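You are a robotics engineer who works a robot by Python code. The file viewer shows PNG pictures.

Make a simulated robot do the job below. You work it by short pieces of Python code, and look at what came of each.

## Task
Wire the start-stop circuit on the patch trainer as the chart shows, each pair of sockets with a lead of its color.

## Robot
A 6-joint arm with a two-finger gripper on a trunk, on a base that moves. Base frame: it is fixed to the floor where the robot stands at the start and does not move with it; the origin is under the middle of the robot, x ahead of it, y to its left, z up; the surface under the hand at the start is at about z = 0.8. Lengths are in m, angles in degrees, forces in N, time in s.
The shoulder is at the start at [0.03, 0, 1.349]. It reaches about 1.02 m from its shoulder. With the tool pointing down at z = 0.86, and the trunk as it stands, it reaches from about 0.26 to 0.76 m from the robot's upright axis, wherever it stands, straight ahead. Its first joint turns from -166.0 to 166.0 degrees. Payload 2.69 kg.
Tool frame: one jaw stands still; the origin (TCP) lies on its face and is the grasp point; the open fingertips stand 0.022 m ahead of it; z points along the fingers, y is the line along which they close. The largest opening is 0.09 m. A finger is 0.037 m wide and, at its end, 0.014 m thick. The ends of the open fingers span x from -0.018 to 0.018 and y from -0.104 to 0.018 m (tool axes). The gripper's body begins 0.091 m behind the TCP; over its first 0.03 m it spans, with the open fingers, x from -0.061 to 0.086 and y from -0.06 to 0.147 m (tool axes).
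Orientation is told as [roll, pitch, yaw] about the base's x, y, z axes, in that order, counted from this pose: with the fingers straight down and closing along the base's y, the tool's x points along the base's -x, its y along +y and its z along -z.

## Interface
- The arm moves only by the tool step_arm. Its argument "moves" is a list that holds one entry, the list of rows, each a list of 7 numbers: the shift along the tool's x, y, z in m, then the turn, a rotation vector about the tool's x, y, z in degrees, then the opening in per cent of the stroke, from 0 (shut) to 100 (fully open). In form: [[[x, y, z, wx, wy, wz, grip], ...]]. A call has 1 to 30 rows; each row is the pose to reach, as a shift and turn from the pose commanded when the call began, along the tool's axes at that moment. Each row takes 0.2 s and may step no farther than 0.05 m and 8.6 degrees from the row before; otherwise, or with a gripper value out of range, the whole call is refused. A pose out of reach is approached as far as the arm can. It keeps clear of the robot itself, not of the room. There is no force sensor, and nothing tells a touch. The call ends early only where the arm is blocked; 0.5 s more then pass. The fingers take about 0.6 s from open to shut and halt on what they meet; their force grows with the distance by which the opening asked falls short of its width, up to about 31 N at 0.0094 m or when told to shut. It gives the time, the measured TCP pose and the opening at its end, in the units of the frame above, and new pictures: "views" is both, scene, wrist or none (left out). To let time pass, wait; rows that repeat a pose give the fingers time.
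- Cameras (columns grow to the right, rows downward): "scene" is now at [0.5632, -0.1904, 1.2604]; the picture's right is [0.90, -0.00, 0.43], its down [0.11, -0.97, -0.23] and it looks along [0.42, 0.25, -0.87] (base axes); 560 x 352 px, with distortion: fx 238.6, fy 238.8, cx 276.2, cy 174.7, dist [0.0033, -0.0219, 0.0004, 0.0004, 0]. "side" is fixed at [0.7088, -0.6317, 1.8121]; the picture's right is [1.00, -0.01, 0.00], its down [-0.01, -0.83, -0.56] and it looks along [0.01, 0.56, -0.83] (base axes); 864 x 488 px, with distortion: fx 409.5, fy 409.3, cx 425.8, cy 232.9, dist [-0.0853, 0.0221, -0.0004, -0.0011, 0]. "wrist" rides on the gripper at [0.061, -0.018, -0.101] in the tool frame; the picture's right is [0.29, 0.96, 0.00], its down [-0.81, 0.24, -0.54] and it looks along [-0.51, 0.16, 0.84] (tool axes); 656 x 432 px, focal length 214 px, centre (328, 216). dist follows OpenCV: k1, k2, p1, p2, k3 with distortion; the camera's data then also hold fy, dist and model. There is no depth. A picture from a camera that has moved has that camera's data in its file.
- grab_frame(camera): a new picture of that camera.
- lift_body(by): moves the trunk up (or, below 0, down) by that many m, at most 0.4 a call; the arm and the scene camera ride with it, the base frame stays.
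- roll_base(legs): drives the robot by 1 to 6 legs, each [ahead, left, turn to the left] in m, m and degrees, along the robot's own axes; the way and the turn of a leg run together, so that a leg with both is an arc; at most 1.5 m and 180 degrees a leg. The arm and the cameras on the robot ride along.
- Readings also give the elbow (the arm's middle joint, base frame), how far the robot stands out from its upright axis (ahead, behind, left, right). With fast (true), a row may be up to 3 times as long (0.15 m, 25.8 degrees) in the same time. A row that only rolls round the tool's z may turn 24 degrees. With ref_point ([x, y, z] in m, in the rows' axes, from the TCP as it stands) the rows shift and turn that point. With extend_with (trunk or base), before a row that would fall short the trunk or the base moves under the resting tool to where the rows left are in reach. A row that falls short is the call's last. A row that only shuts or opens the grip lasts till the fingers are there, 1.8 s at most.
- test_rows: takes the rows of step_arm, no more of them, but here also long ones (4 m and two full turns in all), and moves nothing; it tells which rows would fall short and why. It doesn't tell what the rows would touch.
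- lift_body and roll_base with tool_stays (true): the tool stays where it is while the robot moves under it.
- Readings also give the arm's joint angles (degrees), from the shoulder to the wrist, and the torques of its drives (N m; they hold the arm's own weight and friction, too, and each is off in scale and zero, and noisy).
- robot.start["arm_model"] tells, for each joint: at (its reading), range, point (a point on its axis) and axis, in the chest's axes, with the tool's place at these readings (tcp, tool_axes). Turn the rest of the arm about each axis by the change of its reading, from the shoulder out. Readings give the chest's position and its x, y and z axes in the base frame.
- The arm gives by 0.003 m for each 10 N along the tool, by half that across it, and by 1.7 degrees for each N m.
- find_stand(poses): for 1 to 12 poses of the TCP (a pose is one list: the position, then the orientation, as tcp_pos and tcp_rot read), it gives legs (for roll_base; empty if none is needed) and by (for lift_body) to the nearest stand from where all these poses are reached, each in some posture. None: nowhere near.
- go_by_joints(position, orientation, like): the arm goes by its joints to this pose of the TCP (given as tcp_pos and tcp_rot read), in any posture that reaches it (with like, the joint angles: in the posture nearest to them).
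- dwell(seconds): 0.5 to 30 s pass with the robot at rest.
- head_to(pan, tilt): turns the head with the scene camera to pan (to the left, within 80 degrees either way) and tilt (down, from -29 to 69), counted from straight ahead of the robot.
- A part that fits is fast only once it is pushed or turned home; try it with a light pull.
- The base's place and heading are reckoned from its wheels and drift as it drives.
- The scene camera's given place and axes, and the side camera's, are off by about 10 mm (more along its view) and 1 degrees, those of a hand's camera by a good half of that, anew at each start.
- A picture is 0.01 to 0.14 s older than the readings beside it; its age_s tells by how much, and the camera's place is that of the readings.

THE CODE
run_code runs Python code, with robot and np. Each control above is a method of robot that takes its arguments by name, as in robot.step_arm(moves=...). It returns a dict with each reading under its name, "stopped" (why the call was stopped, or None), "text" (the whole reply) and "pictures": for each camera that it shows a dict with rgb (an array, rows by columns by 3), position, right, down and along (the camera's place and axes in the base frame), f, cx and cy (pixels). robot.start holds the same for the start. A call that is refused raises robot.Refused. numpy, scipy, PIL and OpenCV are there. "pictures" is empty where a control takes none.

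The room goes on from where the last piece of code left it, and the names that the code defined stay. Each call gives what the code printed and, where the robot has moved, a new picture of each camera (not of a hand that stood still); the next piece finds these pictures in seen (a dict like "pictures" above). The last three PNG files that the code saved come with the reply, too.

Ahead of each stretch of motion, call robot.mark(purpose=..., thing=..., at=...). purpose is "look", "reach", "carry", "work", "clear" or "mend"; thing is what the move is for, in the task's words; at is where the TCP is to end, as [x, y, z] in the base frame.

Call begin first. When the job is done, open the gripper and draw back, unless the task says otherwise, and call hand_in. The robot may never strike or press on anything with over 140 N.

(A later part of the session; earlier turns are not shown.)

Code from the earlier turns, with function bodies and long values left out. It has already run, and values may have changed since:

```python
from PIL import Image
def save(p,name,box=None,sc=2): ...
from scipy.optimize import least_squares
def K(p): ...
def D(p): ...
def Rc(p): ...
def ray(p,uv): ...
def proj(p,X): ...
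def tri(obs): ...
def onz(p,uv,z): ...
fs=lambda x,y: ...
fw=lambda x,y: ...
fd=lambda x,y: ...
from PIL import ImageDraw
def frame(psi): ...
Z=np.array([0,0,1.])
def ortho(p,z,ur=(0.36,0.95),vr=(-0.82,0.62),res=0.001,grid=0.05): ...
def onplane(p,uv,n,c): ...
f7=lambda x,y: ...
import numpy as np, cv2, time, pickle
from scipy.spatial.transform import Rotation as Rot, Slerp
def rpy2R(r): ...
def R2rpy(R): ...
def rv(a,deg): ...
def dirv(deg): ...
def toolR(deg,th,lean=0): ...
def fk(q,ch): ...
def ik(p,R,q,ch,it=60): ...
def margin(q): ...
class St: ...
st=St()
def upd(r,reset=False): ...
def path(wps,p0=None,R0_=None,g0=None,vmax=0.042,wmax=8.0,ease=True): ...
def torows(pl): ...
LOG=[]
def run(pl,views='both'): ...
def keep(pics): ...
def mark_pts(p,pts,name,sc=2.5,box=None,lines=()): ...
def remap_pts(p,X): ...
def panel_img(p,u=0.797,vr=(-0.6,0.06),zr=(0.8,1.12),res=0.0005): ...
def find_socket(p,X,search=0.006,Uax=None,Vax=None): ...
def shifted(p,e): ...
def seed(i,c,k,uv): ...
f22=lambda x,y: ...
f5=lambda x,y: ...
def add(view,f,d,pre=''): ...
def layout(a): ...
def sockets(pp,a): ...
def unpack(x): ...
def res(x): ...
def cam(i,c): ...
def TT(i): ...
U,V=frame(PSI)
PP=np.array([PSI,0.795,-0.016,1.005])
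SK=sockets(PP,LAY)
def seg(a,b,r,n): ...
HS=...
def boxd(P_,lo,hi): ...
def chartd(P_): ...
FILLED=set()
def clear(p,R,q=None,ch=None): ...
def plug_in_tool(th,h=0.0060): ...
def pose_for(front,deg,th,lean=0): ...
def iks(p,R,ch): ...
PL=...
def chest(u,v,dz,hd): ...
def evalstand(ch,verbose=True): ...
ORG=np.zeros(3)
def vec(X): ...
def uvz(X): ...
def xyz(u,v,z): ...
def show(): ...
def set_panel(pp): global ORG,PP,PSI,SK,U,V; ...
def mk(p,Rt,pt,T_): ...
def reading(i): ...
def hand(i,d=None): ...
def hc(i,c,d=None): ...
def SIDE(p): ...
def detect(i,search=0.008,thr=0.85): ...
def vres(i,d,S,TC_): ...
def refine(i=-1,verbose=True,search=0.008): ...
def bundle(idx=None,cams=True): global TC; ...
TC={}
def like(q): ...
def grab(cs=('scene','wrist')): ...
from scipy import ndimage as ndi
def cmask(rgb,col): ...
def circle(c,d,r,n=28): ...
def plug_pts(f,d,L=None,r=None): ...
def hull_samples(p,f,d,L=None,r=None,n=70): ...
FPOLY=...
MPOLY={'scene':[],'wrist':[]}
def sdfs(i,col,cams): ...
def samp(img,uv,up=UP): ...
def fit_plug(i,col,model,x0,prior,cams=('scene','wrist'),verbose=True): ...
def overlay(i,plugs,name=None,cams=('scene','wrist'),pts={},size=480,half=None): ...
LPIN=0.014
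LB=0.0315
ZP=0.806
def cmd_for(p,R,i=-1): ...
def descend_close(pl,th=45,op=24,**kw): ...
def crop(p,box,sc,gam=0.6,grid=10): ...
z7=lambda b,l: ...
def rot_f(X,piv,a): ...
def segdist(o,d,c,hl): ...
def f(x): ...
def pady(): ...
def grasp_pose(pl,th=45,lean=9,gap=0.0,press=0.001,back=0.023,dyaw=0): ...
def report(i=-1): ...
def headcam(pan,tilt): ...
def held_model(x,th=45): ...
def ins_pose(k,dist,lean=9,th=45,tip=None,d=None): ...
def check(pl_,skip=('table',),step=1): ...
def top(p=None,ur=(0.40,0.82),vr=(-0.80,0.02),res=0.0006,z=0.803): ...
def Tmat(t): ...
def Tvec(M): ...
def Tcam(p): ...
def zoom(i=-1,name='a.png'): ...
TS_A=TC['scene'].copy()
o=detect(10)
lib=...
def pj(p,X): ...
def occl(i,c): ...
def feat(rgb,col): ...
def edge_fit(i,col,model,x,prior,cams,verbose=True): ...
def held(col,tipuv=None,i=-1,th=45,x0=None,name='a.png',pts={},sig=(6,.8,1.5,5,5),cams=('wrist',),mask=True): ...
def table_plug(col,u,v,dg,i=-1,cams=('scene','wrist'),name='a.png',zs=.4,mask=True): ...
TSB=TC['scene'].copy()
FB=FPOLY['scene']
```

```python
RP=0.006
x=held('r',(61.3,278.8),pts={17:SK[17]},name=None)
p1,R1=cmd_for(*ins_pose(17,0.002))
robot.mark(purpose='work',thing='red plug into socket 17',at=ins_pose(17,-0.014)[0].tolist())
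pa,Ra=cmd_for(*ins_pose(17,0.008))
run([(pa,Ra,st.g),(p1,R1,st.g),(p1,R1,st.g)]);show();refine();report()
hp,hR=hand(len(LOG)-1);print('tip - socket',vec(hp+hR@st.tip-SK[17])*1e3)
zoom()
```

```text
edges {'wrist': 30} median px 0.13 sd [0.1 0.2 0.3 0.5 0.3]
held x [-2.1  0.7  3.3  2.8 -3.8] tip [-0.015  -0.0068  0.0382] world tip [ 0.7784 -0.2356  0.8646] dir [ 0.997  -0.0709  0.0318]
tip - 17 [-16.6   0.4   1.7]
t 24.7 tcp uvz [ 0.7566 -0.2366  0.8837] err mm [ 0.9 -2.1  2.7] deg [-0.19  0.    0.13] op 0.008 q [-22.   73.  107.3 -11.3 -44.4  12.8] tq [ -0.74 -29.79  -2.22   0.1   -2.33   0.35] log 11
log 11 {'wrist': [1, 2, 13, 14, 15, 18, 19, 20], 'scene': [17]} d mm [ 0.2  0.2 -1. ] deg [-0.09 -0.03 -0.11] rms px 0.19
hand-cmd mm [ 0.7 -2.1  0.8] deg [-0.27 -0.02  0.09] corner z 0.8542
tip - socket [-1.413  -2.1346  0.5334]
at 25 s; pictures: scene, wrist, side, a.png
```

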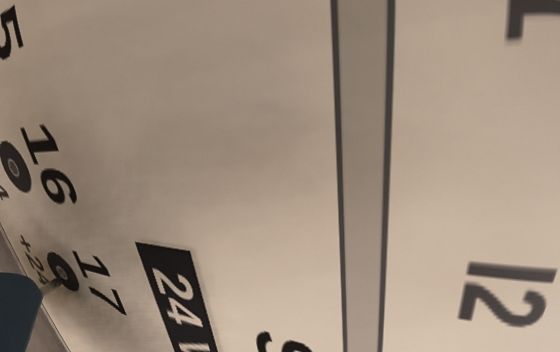

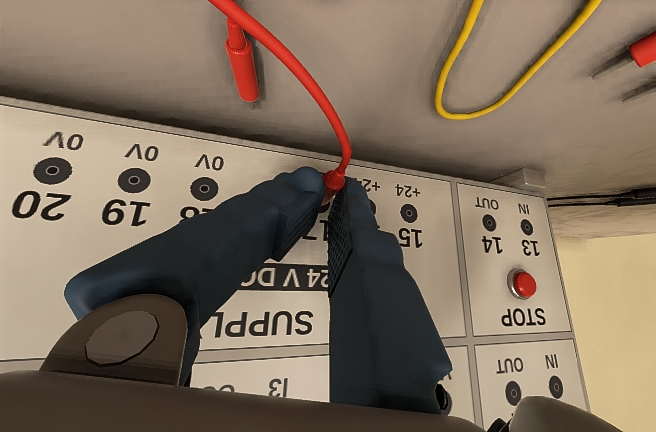

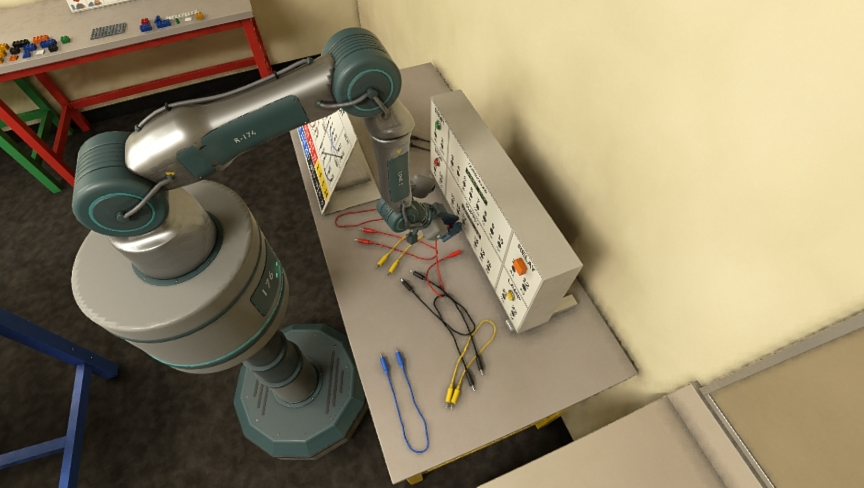

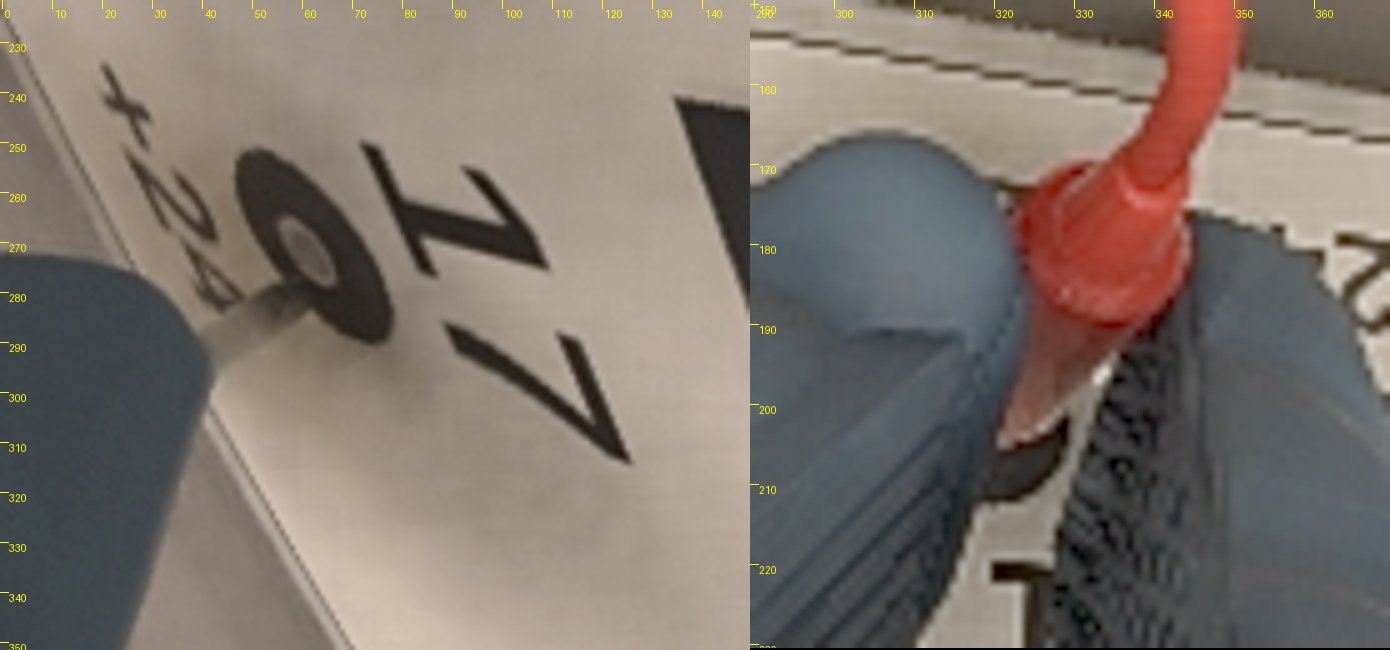

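```python
lib=r'''
def tiperr(k,i=-1):
    hp,hR=hand(i%len(LOG));e=vec(hp+hR@st.tip-SK[k]);print('tip - socket mm',(e*1e3).round(1),'dir',vec(hR@st.d).round(3));return e
'''
open('lib9.py','a').write(lib);exec(lib)
e=tiperr(17)
p1=st.cp-e[1]*V-e[2]*Z
run([(p1,st.cR,st.g)]);show();refine();report();tiperr(17);zoom()
```

```text
tip - socket mm [-1.4 -2.1  0.5] dir [1.    0.    0.007]
t 25.5 tcp uvz [ 0.7557 -0.2335  0.8821] err mm [ 0.  -1.1  1.6] deg [-0.27  0.01  0.06] op 0.008 q [-22.4  73.  107.3 -10.9 -44.5  12.7] tq [ -1.5  -29.77  -3.21   0.15  -2.26   0.37] log 12
log 12 {'wrist': [2, 13, 14, 15, 18, 19, 20], 'scene': [16, 17]} d mm [-0.4  0.6 -0.9] deg [-0.02 -0.   -0.04] rms px 0.15
hand-cmd mm [ 0.2 -1.2  0.7] deg [-0.3  -0.01  0.13] corner z 0.8535
tip - socket mm [-2.   1.  -0.2] dir [1.    0.001 0.007]
at 26 s; pictures: scene, wrist, side, a.png
```

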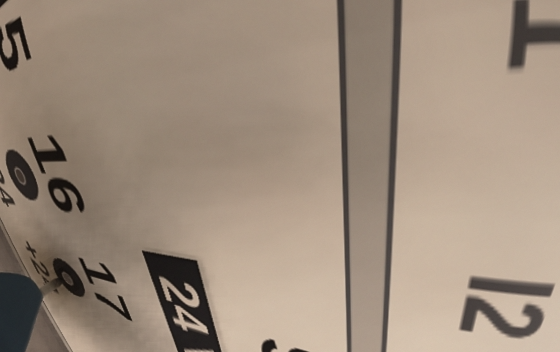

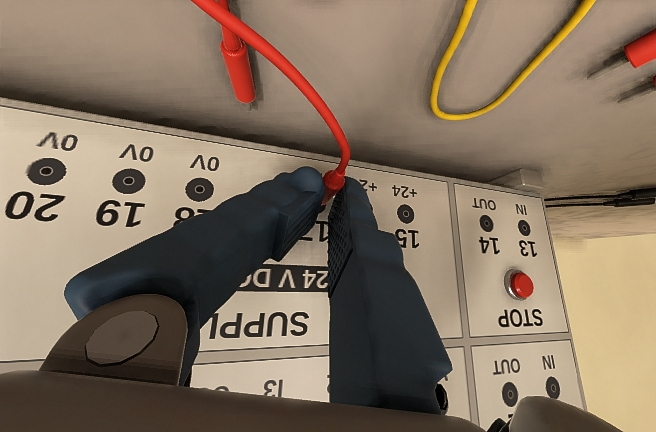

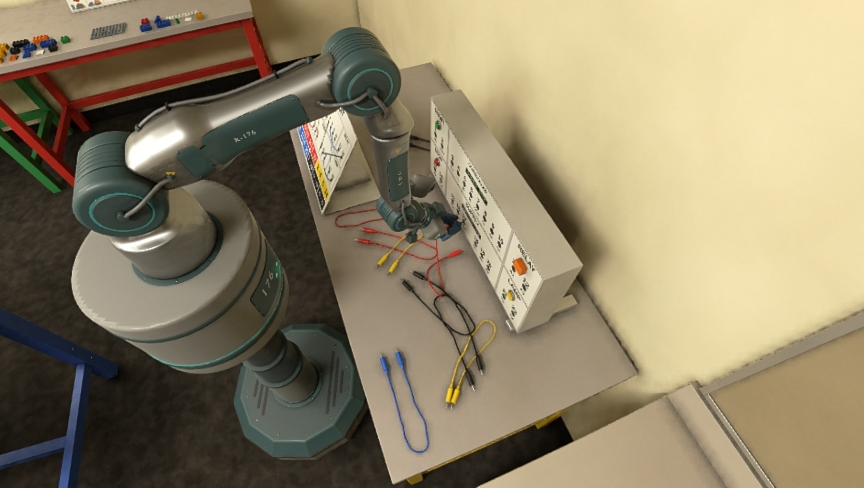

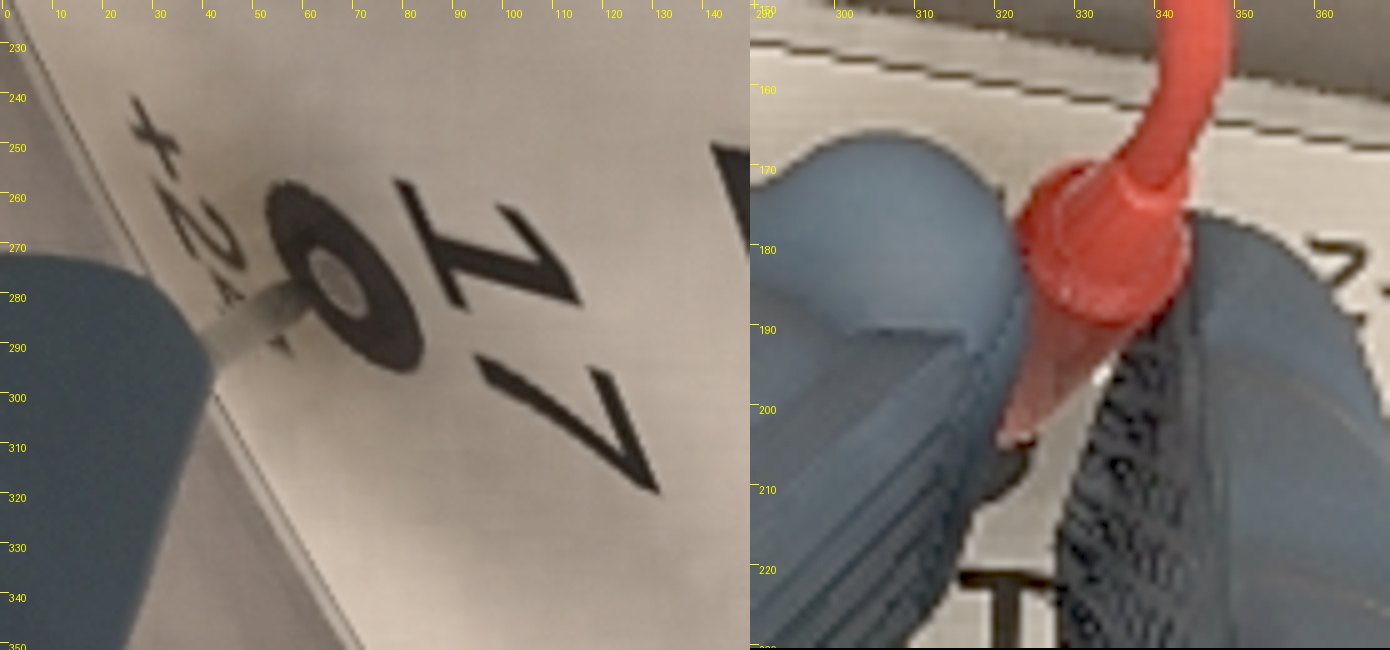

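```python
p0=st.cp-0.0005*V
run([(p0+U*s,st.cR,st.g) for s in(.003,.0065,.0105)]);show();refine();report();tiperr(17);zoom()
hp,hR=hand(len(LOG)-1);print('front corner gap',(SK[17]-hp-hR@np.array([-.018,0,.022]))@U)
```

```text
t 26.4 tcp uvz [ 0.7651 -0.2333  0.8811] err mm [-1.  -0.4  0.6] deg [-0.27  0.01 -0.04] op 0.008 q [-22.3  73.3 105.7 -11.1 -42.9  13.1] tq [ -1.77 -30.96  -5.31   0.18  -2.65   0.47] log 13
log 13 {'wrist': [13, 14, 15, 18, 19, 20], 'scene': []} d mm [-0.5 -0.9 -0.5] deg [ 0.02  0.   -0.01] rms px 0.02
hand-cmd mm [-1.7 -1.2 -0.2] deg [-0.31  0.11  0.03] corner z 0.8527
tip - socket mm [ 6.6  0.3 -1.1] dir [ 1.    -0.001  0.005]
front corner gap 0.0025362205311068426
at 27 s; pictures: scene, wrist, side, a.png
```

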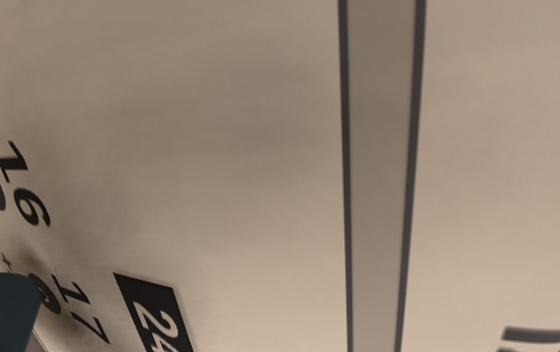

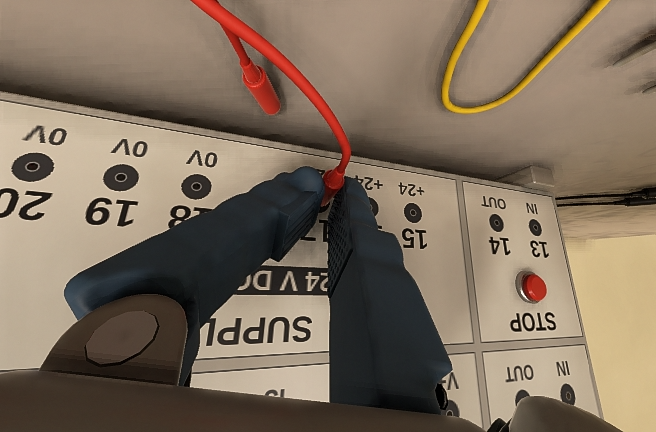

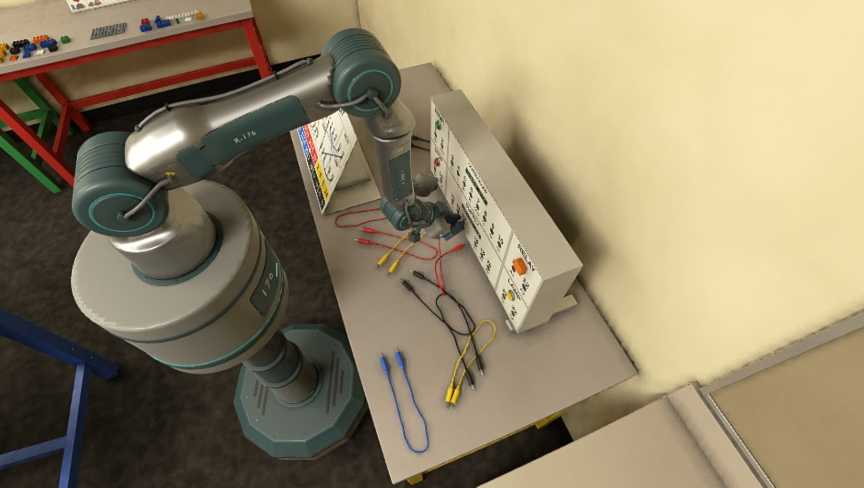

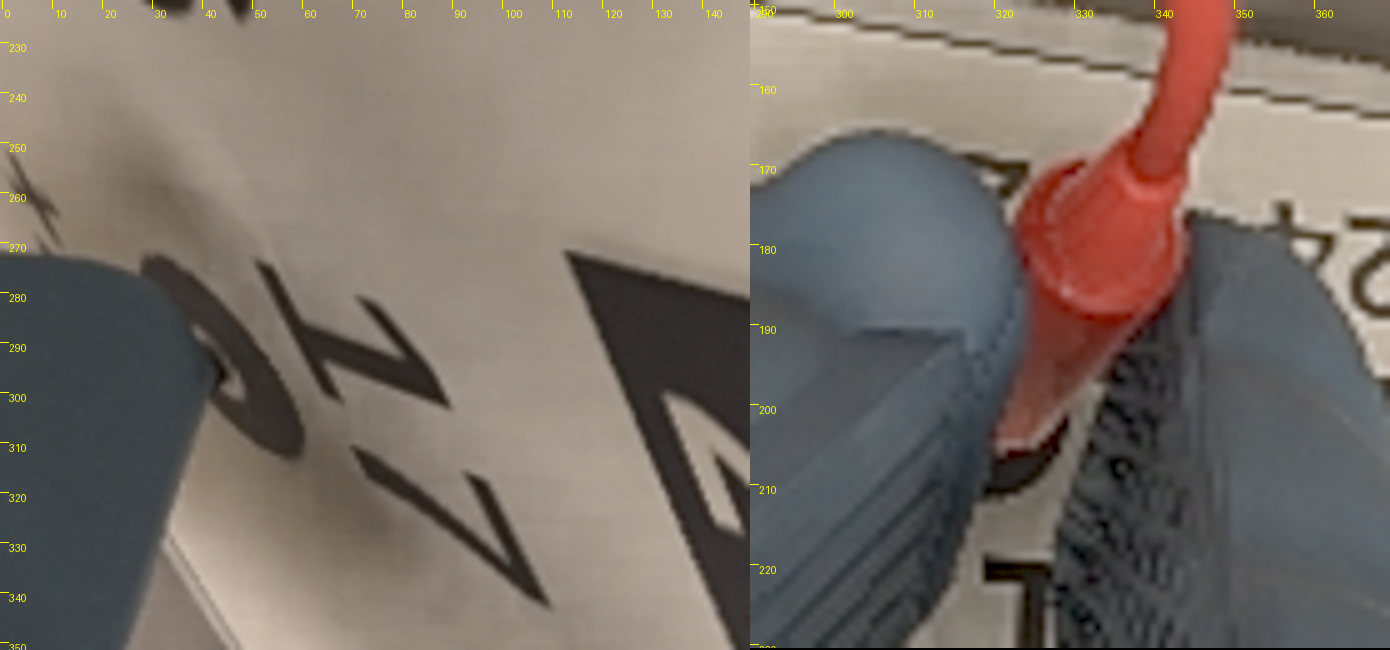

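```python
lib=r'''
def deep_pose(k,out,lean=9,gap=0.0,xc=0.001,s=0.0275,th=45):
    "hand pose for the deep grip on a plug whose body stands `out` off socket k"
    R=toolR(0,th,lean);t=np.radians(th);d=np.array([-np.cos(t),0,np.sin(t)])
    f=np.array([xc,pady()-0.002-RP-gap,0.008])+s*d
    return SK[k]-out*U-R@f,R
'''
open('lib9.py','a').write(lib);exec(lib)
print('pady',pady(),'plug y at grip',held_model(st.hx)[0]-st.d*0.035)
def cmd2(p,R,off,dR): return p-off,dR@R
hp,hR=hand(12);off=hp-LOG[12]['cp'];dR=LOG[12]['cR']@hR.T
p0=st.cp+0.0022*U;R0c=st.cR.copy()
pa,Ra=cmd2(*deep_pose(17,0.006,gap=0.0012),off,dR);pb,Rb=cmd2(*deep_pose(17,0.006),off,dR)
print(vec(pb-p0))
rows=[(p0,R0c,st.g),(p0,R0c,st.g),(p0-0.0015*U,R0c,18),(p0-0.0015*U,R0c,18),((p0+pa)/2-.001*U+.0005*V,Ra,18),(pa,Ra,18),(pb,Rb,18),(pb,Rb,18)]
run(rows);show();refine();report();zoom()
```

```text
pady 0.0026322840792264756 plug y at grip [ 0.0109 -0.0045  0.0147]
[-0.012   0.0024 -0.0112]
t 29.3 tcp uvz [ 0.7555 -0.2304  0.8704] err mm [-0.8  0.2  1.1] deg [ 0.01  0.24 -0.  ] op 0.0162 q [-24.2  75.2 106.6  -4.8 -47.5  12.9] tq [ -1.97 -29.69  -3.22   0.11  -2.11   0.25] log 14
log 14 {'wrist': [13, 14, 15, 19, 20], 'scene': [16, 17]} d mm [-0.3 -0.9 -0.2] deg [-0.06  0.   -0.14] rms px 0.39
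hand-cmd mm [-1.1 -0.9  0.4] deg [-0.03  0.19 -0.13] corner z 0.8422
at 29 s; pictures: scene, wrist, side, a.png
```

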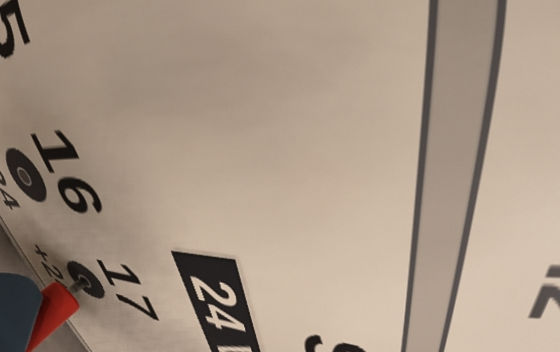

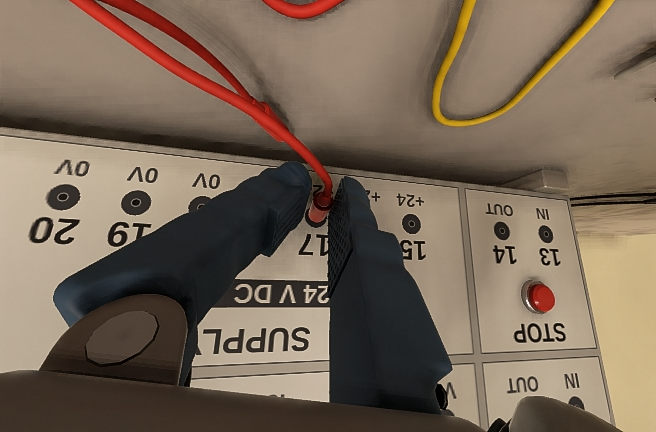

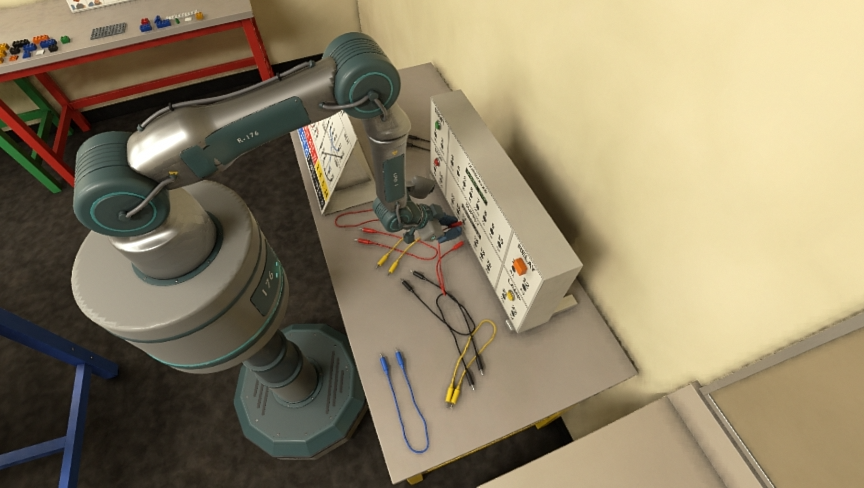

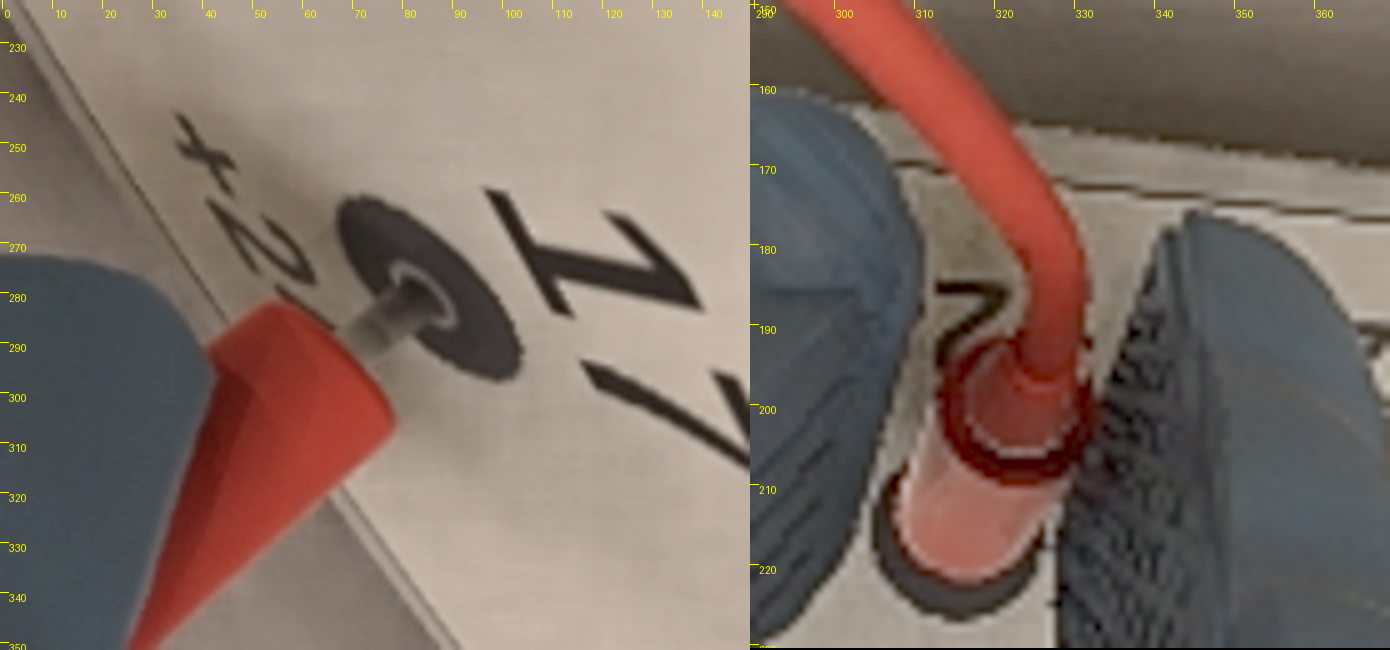

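```python
lib=r'''
def seated(col,k,out0=0.0,i=-1,name='a.png',cams=('scene','wrist'),mask=False):
    "fit a plug whose pin passes through socket k: gap of the body, pitch, yaw"
    i%=len(LOG)
    def model(x):
        d=U+np.tan(np.radians(x[1]))*Z+np.tan(np.radians(x[2]))*V;d/=np.linalg.norm(d)
        return SK[k]+x[3]*1e-3*V+x[4]*1e-3*Z-d*(out0+x[0]*1e-3),d
    prior=lambda x:[x[0]/5,x[1]/4,x[2]/4,x[3]/.3,x[4]/.3]
    x=fit_plug(i,col,model,np.zeros(5),prior,cams,verbose=False) if mask else np.zeros(5)
    x=edge_fit(i,col,model,x,prior,cams);print('socket',k,'gap mm',round(out0*1e3+x[0],1),'pitch,yaw',x[1:3].round(1),'off',x[3:].round(1))
    if name: overlay(i,[model(x)],name,half=0.024,size=500)
    return out0+x[0]*1e-3
'''
open('lib9.py','a').write(lib);exec(lib)
FILLED.add(17);refine()
out=seated('r',17,0.006,mask=True,name='b.png')
p0=st.cp+0.0008*U
rows=[(p0,st.cR,18),(p0,st.cR,0)]+[(p0+U*s,st.cR,0) for s in np.linspace(0,out+0.003,5)[1:]]
run(rows);show();refine();report();zoom();seated('r',17,0.001,mask=True,name=None)
```

```text
log 14 {'wrist': [13, 14, 15, 19, 20], 'scene': [16]} d mm [-0.3 -0.8 -0.2] deg [-0.06  0.01 -0.18] rms px 0.14
  edges {'scene': 25, 'wrist': 53} median px 0.38 sd [0.1 0.4 0.3 0.1 0.1]
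socket 17 gap mm 7.0 pitch,yaw [1.8 0.3] off [ 0.  -0.5]
t 31.1 tcp uvz [ 0.7615 -0.231   0.8693] err mm [-5.7 -0.5  0. ] deg [-0.07  0.66  0.26] op 0.0104 q [-24.   75.4 105.   -5.3 -45.6  13.1] tq [  1.17 -33.84  -9.44   1.04  -4.14   0.3 ] log 15
log 15 {'wrist': [13, 14, 15, 19, 20], 'scene': []} d mm [-0.1 -0.6 -0.6] deg [-0.05  0.01 -0.06] rms px 0.03
hand-cmd mm [-5.5 -1.  -0.6] deg [-0.1   0.68  0.21] corner z 0.8412
  edges {'scene': 23, 'wrist': 17} median px 0.11 sd [0.1 0.6 0.5 0.1 0.1]
socket 17 gap mm 2.0 pitch,yaw [ 1.  -2.3] off [-0.1 -0.6]
at 31 s; pictures: scene, wrist, side, b.png, a.png
```

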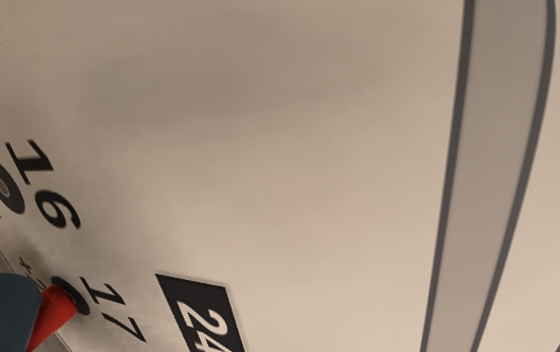

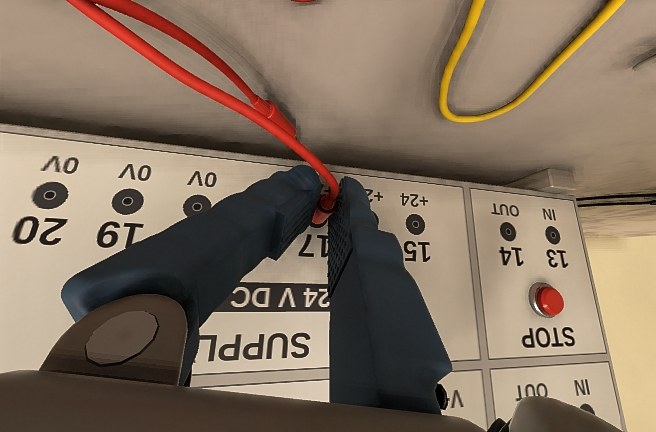

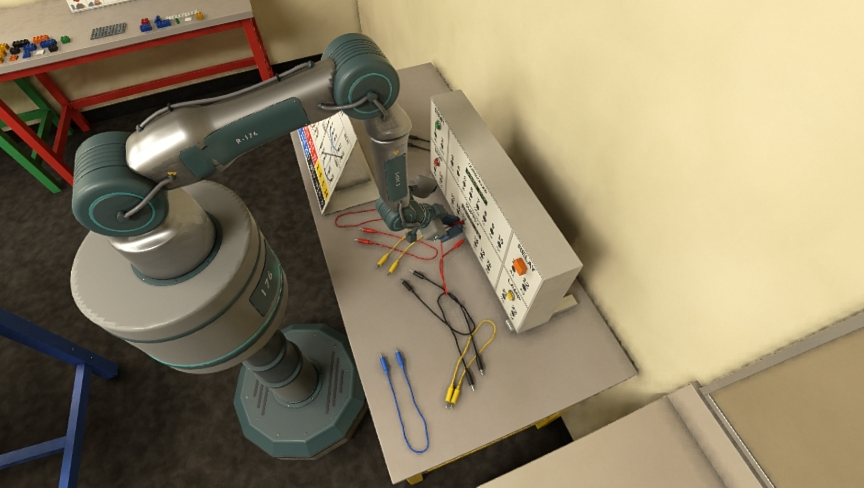

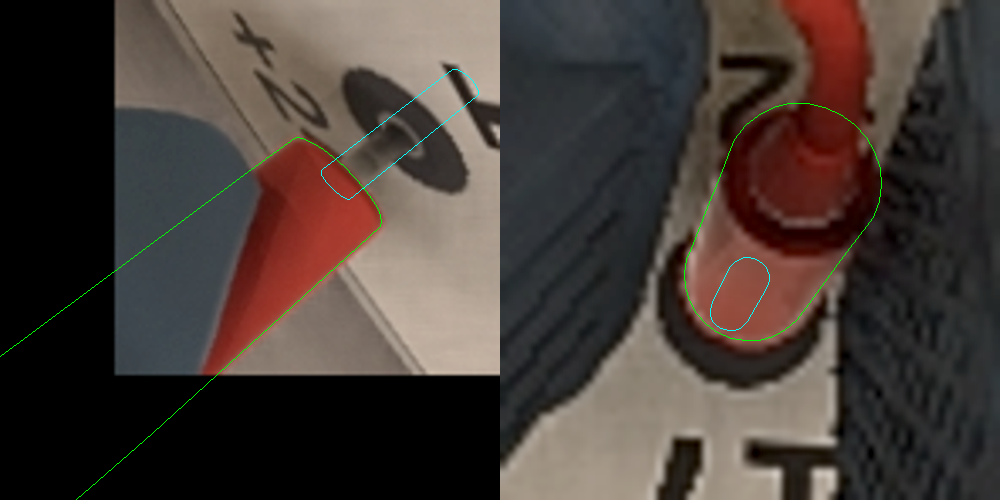

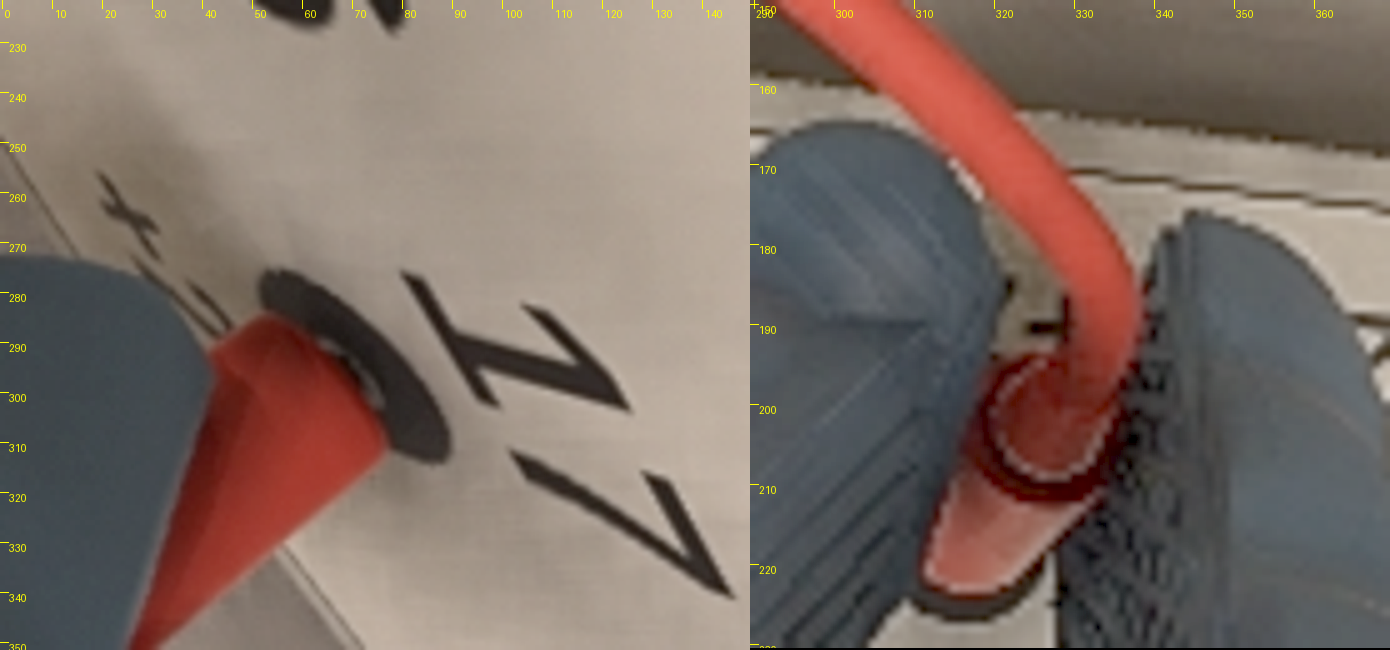

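```python
p0=st.cp-0.0008*V+0.0006*Z
run([(p0+U*s,st.cR,0) for s in(.002,.004)]);show();refine();report();zoom();seated('r',17,0.001,mask=True,name=None)
```

```text
t 31.8 tcp uvz [ 0.7637 -0.2316  0.8685] err mm [-7.4 -0.2 -1.4] deg [-0.02  0.96  0.46] op 0.0104 q [-23.8  75.4 104.6  -5.8 -45.   13.2] tq [  3.74 -36.18 -11.85   1.38  -4.82   0.53] log 16
log 16 {'wrist': [13, 14, 15, 19, 20], 'scene': []} d mm [-0.5 -0.4  0. ] deg [-0.04  0.   -0.07] rms px 0.04
hand-cmd mm [-7.8 -0.5 -1.1] deg [-0.07  0.89  0.38] corner z 0.8413
  edges {'scene': 23, 'wrist': 17} median px 0.19 sd [0.1 0.6 0.5 0.1 0.1]
socket 17 gap mm 0.3 pitch,yaw [ 0.8 -2.1] off [-0.2 -0.6]
at 32 s; pictures: scene, wrist, side, a.png
```

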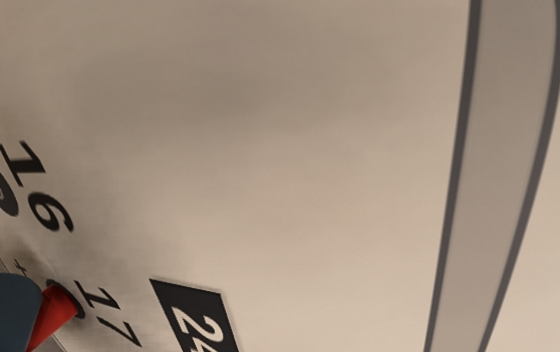

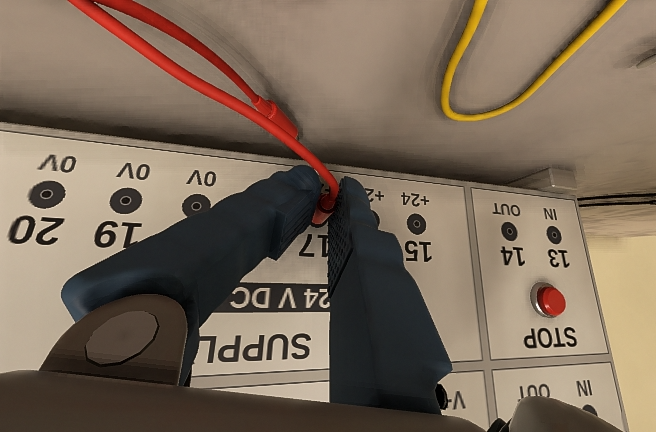

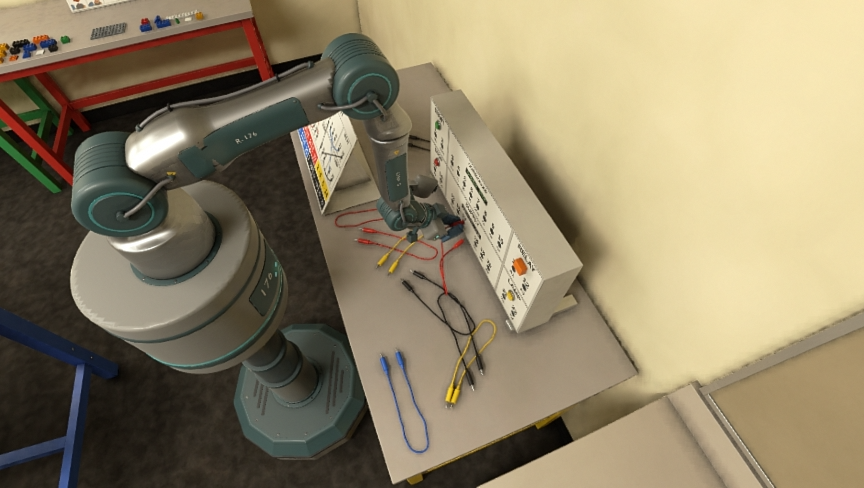

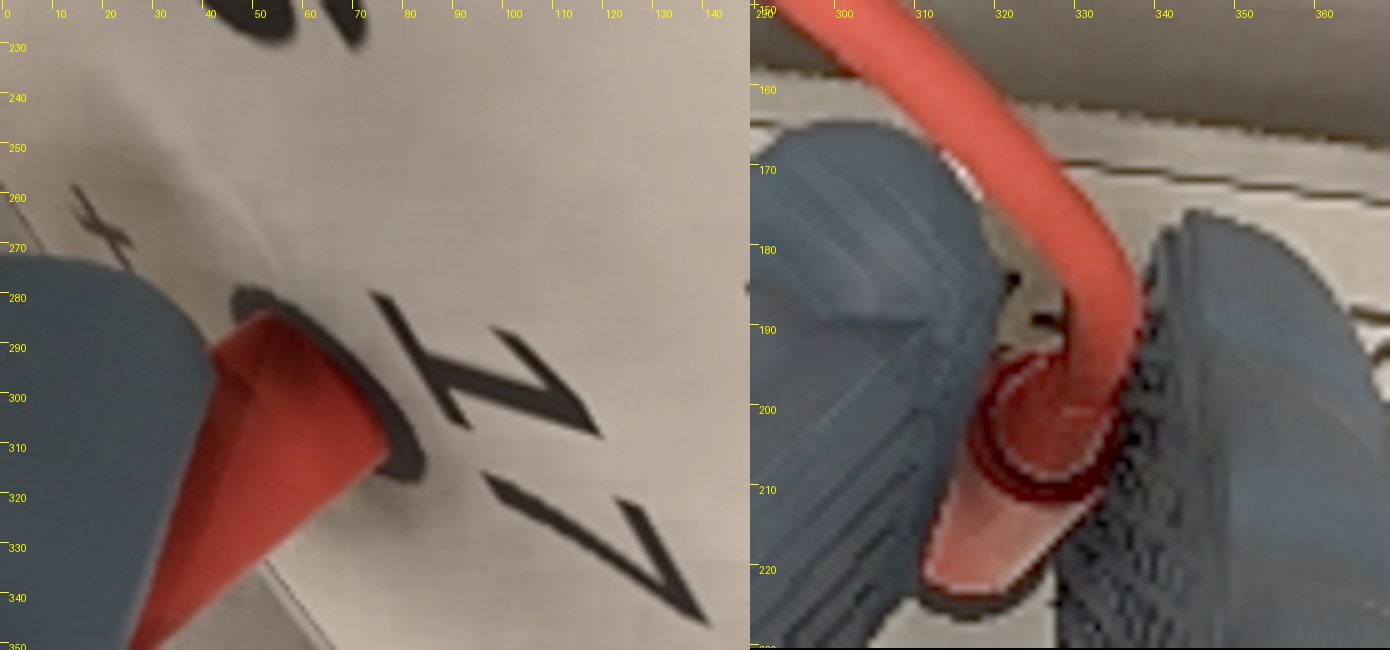

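```python
p0=st.cp.copy()
run([(p0+U*0.0022,st.cR,0)]);show();refine();report();seated('r',17,0.0,name=None)
p1=p0-0.0088*U-0.001*Z
run([((st.cp+p1)/2,st.cR,0),(p1,st.cR,0)]);show();refine();report();zoom();seated('r',17,0.0,name=None)
```

```text
t 32.2 tcp uvz [ 0.7637 -0.2316  0.8685] err mm [-9.6 -0.2 -1.4] deg [-0.09  0.97  0.39] op 0.0104 q [-23.9  75.4 104.5  -5.6 -44.8  13.2] tq [  3.78 -36.86 -13.21   1.24  -5.22   0.39] log 17
log 17 {'wrist': [13, 14, 15, 19, 20], 'scene': []} d mm [-0.5 -0.3 -0. ] deg [-0.02  0.   -0.07] rms px 0.04
hand-cmd mm [-9.9 -0.6 -1.1] deg [-0.12  0.93  0.32] corner z 0.8413
  edges {'scene': 23, 'wrist': 16} median px 0.12 sd [0.1 0.9 0.6 0.1 0.1]
socket 17 gap mm 0.2 pitch,yaw [ 1.8 -1.5] off [-0.2 -0.6]
t 32.9 tcp uvz [ 0.7637 -0.2317  0.8682] err mm [ 1.3 -0.4 -0.7] deg [0.04 0.44 0.4 ] op 0.0108 q [-23.8  75.4 105.1  -5.6 -46.1  13.1] tq [  1.43 -28.6   -2.94   1.    -1.72   0.55] log 18
log 18 {'wrist': [13, 14, 15, 19, 20], 'scene': []} d mm [ 0.1 -0.2 -0.1] deg [-0.06  0.   -0.04] rms px 0.03
hand-cmd mm [ 1.  -0.7 -0.4] deg [-0.03  0.45  0.35] corner z 0.841
  edges {'scene': 23, 'wrist': 16} median px 0.14 sd [0.1 0.9 0.6 0.1 0.1]
socket 17 gap mm 0.3 pitch,yaw [ 2.3 -1.3] off [-0.2 -0.6]
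at 33 s; pictures: scene, wrist, side, a.png
```

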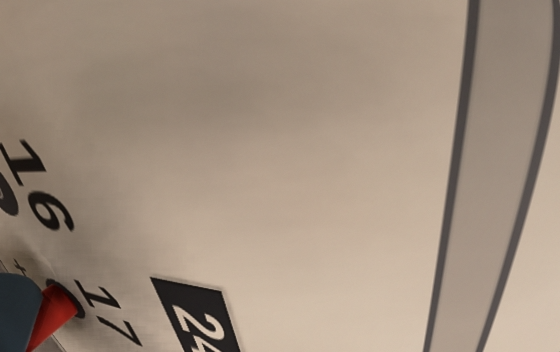

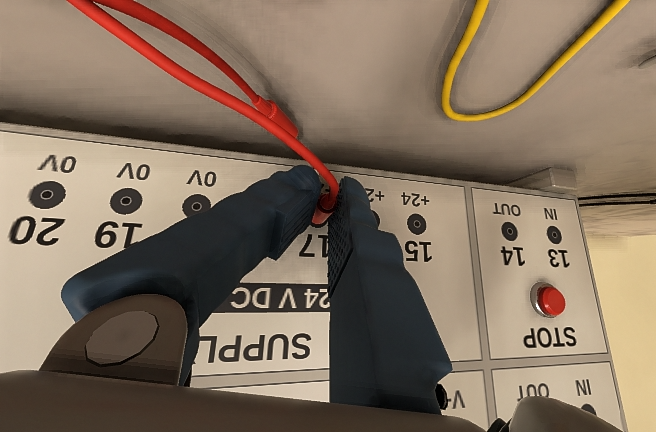

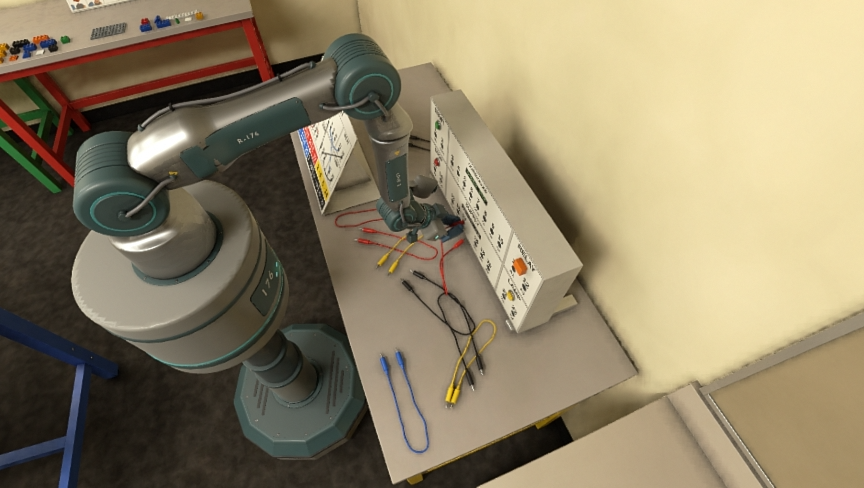

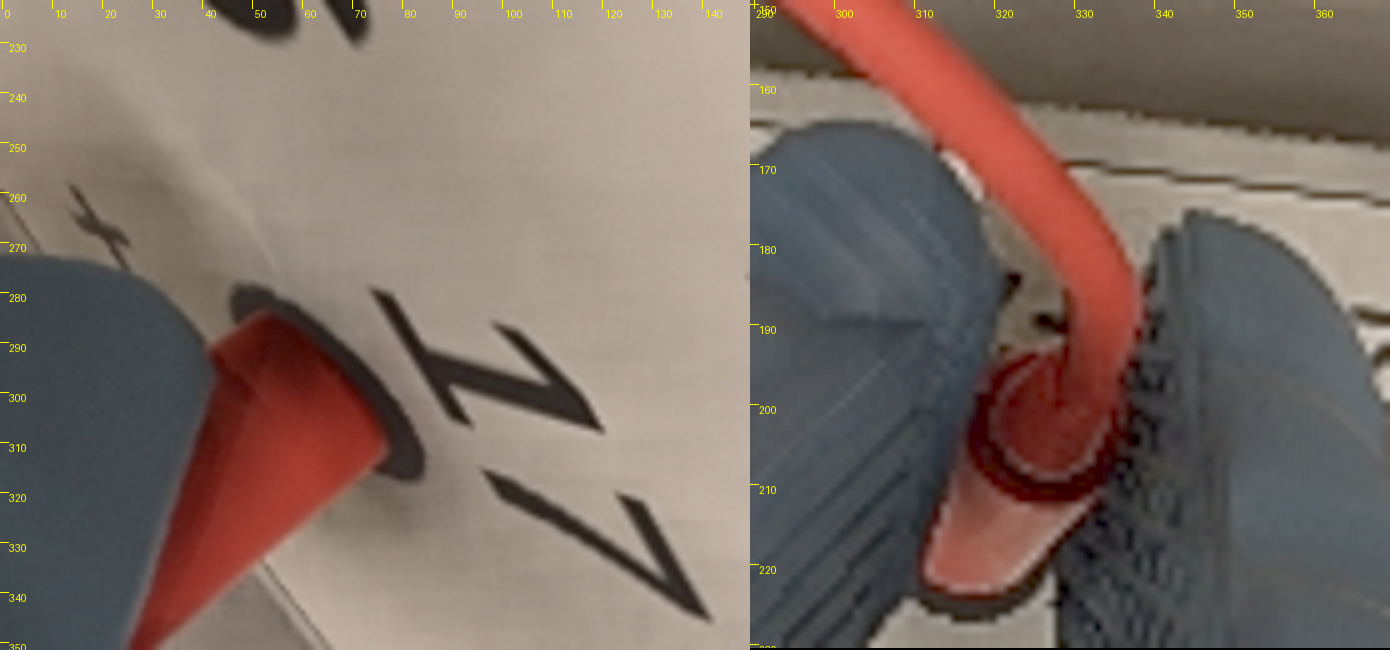

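```python
lib=r'''
def seg2(a,p,q):
    p=np.array(p);e=np.array(q)-p;t=np.clip((a-p)@e/(e@e),0,1);return np.linalg.norm(a-p-t[:,None]*e,axis=1)
def prism(P_,T_,v0,v1):
    a=P_[:,[0,2]];ins=np.ones(len(a),bool);ds=[]
    for i in range(3):
        p,q=T_[i],T_[(i+1)%3];e=q-p;ds.append(seg2(a,p,q));ins&=(e[0]*(a-p)[:,1]-e[1]*(a-p)[:,0])<0
    d=np.min(ds,0)*np.where(ins,-1,1);dv=np.maximum(v0-P_[:,1],P_[:,1]-v1)
    return np.hypot(np.maximum(d,0),np.maximum(dv,0))+np.minimum(np.maximum(d,dv),0)
def chartd(P_):
    return np.min([prism(P_,np.array([[.42,.803],[.574,1.066],[.582,1.06]]),-.02,.404),prism(P_,np.array([[.42,.8],[.56,1.04],[.61,.8]]),.045,.35),boxd(P_,(.42,-.022,.79),(.616,.405,.806))],0)
'''
open('lib9.py','a').write(lib);exec(lib)
for n in('R1b','R1a'):
  for th in(25,30,35,45):
    for ln in(10,15):
        o=[]
        for dy in(0,6,12):
            p,R=grasp_pose(PL[n],th=th,lean=ln,dyaw=dy);s=iks(p,R,st.ch);o.append(clear(p+0.02*Z,R,s[0],st.ch) if s else None)
        print(n,th,ln,o)
top().save('b.png')
```

```text
R1b 25 10 [(0.017, 'chart', 'head'), (0.014, 'chart', 'head'), (0.014, 'chart', 'head')]
R1b 25 15 [(0.022, 'chart', 'head'), (0.022, 'chart', 'head'), (0.025, 'chart', 'head')]
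R1b 30 10 [(0.007, 'chart', 'head'), (0.006, 'chart', 'head'), (0.008, 'chart', 'head')]
R1b 30 15 [(0.013, 'chart', 'head'), (0.015, 'chart', 'head'), (0.02, 'chart', 'head')]
R1b 35 10 [(-0.001, 'chart', 'head'), (-0.001, 'chart', 'head'), (0.004, 'chart', 'head')]
R1b 35 15 [(0.005, 'chart', 'head'), (0.009, 'chart', 'head'), (0.017, 'chart', 'head')]
R1b 45 10 [(-0.015, 'chart', 'head'), (-0.011, 'chart', 'head'), (0.0, 'chart', 'head')]
R1b 45 15 [(-0.008, 'chart', 'head'), (0.001, 'chart', 'head'), (0.013, 'chart', 'head')]
R1a 25 10 [(0.01, 'chart', 'wrist'), (0.012, 'chart', 'head'), (0.007, 'chart', 'head')]
R1a 25 15 [(0.015, 'chart', 'head'), (0.01, 'chart', 'head'), (0.007, 'chart', 'head')]
R1a 30 10 [(0.008, 'chart', 'wrist'), (0.003, 'chart', 'head'), (-0.002, 'chart', 'head')]
R1a 30 15 [(0.005, 'chart', 'head'), (0.001, 'chart', 'head'), (-0.002, 'chart', 'head')]
R1a 35 10 [(0.0, 'chart', 'head'), (-0.006, 'chart', 'head'), (-0.011, 'chart', 'head')]
R1a 35 15 [(-0.003, 'chart', 'head'), (-0.008, 'chart', 'head'), (-0.01, 'chart', 'head')]
R1a 45 10 [(-0.012, 'chart', 'head'), (-0.019, 'chart', 'head'), (-0.024, 'chart', 'head')]
R1a 45 15 [(-0.016, 'chart', 'head'), (-0.021, 'chart', 'head'), (-0.022, 'chart', 'head')]
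at 33 s; pictures: b.png
```

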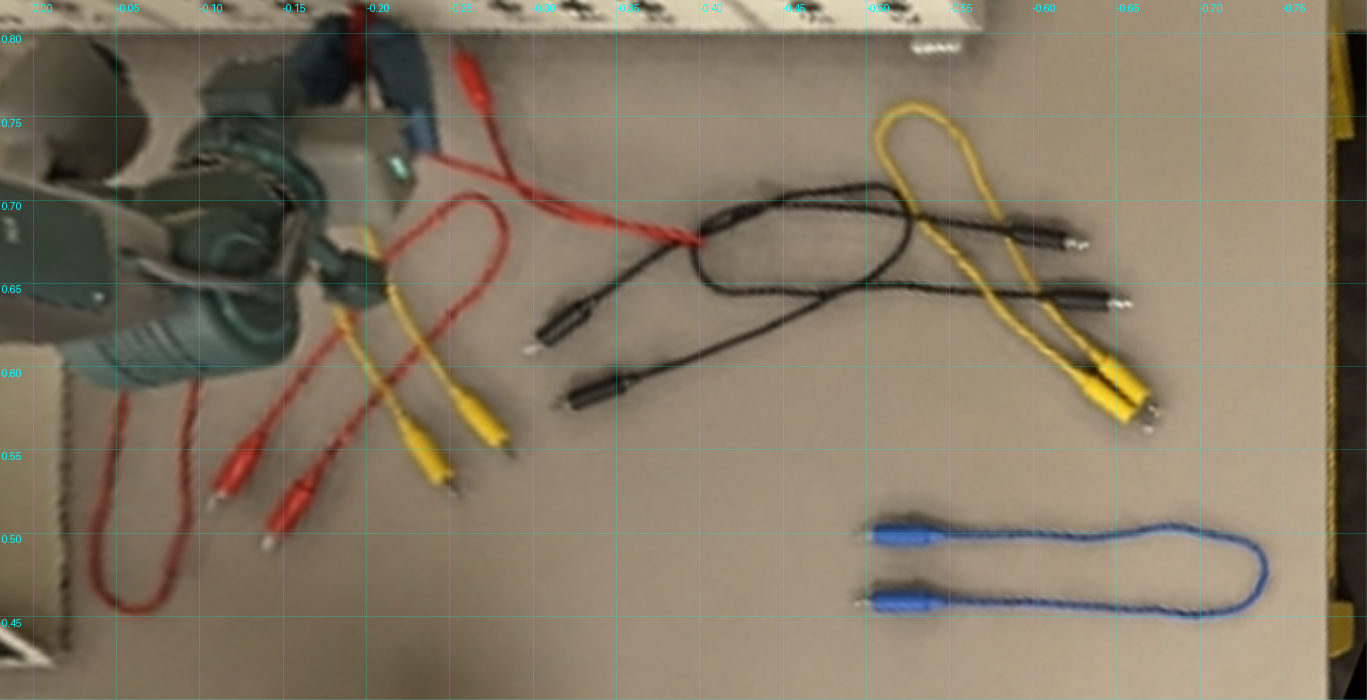

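```python
HS[7]=(-.032,.078,-.108,.033);HS[6]=(-.016,.085,-.135,.033)
lib=r'''
def release_rows(op=18,up=0.034):
    p=st.cp.copy();R=st.cR.copy();l=R[:,1]
    rows=[(p,R,op),(p+0.001*l,R,op)]
    return rows,p+0.0015*l+R@np.array([0,0,-1.])*0.012+(np.cross(U,l))*(up-0.008)
def release_to(wps,op=18,vmax=0.04,wmax=8,go=True):
    rows,p1=release_rows(op)
    pl_=rows+path([(p1,st.cR,op)]+wps,p0=rows[-1][0],g0=op,vmax=vmax,wmax=wmax)
    ok=check(pl_[4:])
    if ok and go: run(pl_);show();refine()
    return pl_
'''
open('lib9.py','a').write(lib);exec(lib)
pg,Rg=grasp_pose(PL['R1b'],th=30,lean=14,back=0.026)
ph=pg+0.03*Z-0.02*V
robot.mark(purpose='reach',thing='second red lead, first plug',at=pg.tolist())
FILLED.discard(17)
pl_=release_to([(xyz(.705,-.195,.90),toolR(-2,36,12),21),(ph,Rg,21)]);FILLED.add(17)
pl=table_plug('r',*PL['R1b'],cams=('wrist',))
```

```text
rows 5 clear (0.021, 'chart', 'head') joint margin 31.1 max step 9.2 min|q5| 39.0 end q [-37.  73. 113.  -2. -39.  26.]
t 35.3 tcp uvz [ 0.6621 -0.1283  0.8548] err mm [ 0.6 -1.4 -0.8] deg [-0.17 -0.14 -0.12] op 0.0189 q [-37.6  72.6 113.4  -0.6 -39.1  25.9] tq [ -0.13 -30.02  -1.98   0.04  -1.71   0.36] log 19
log 19 {'wrist': [15, 16], 'scene': [14, 15, 16]} d mm [ 0.3  0.2 -0.6] deg [ 0.03  0.02 -0.02] rms px 0.11
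  edges {'wrist': 73} median px 0.11 sd [0.7 0.2 0.3 0.5]
plug u,v,dir,z [ 0.6823 -0.1079 -8.1201  0.8052] moved [-0.7 -0.9 -4.1 -0.8]
at 35 s; pictures: scene, wrist, side, a.png
```

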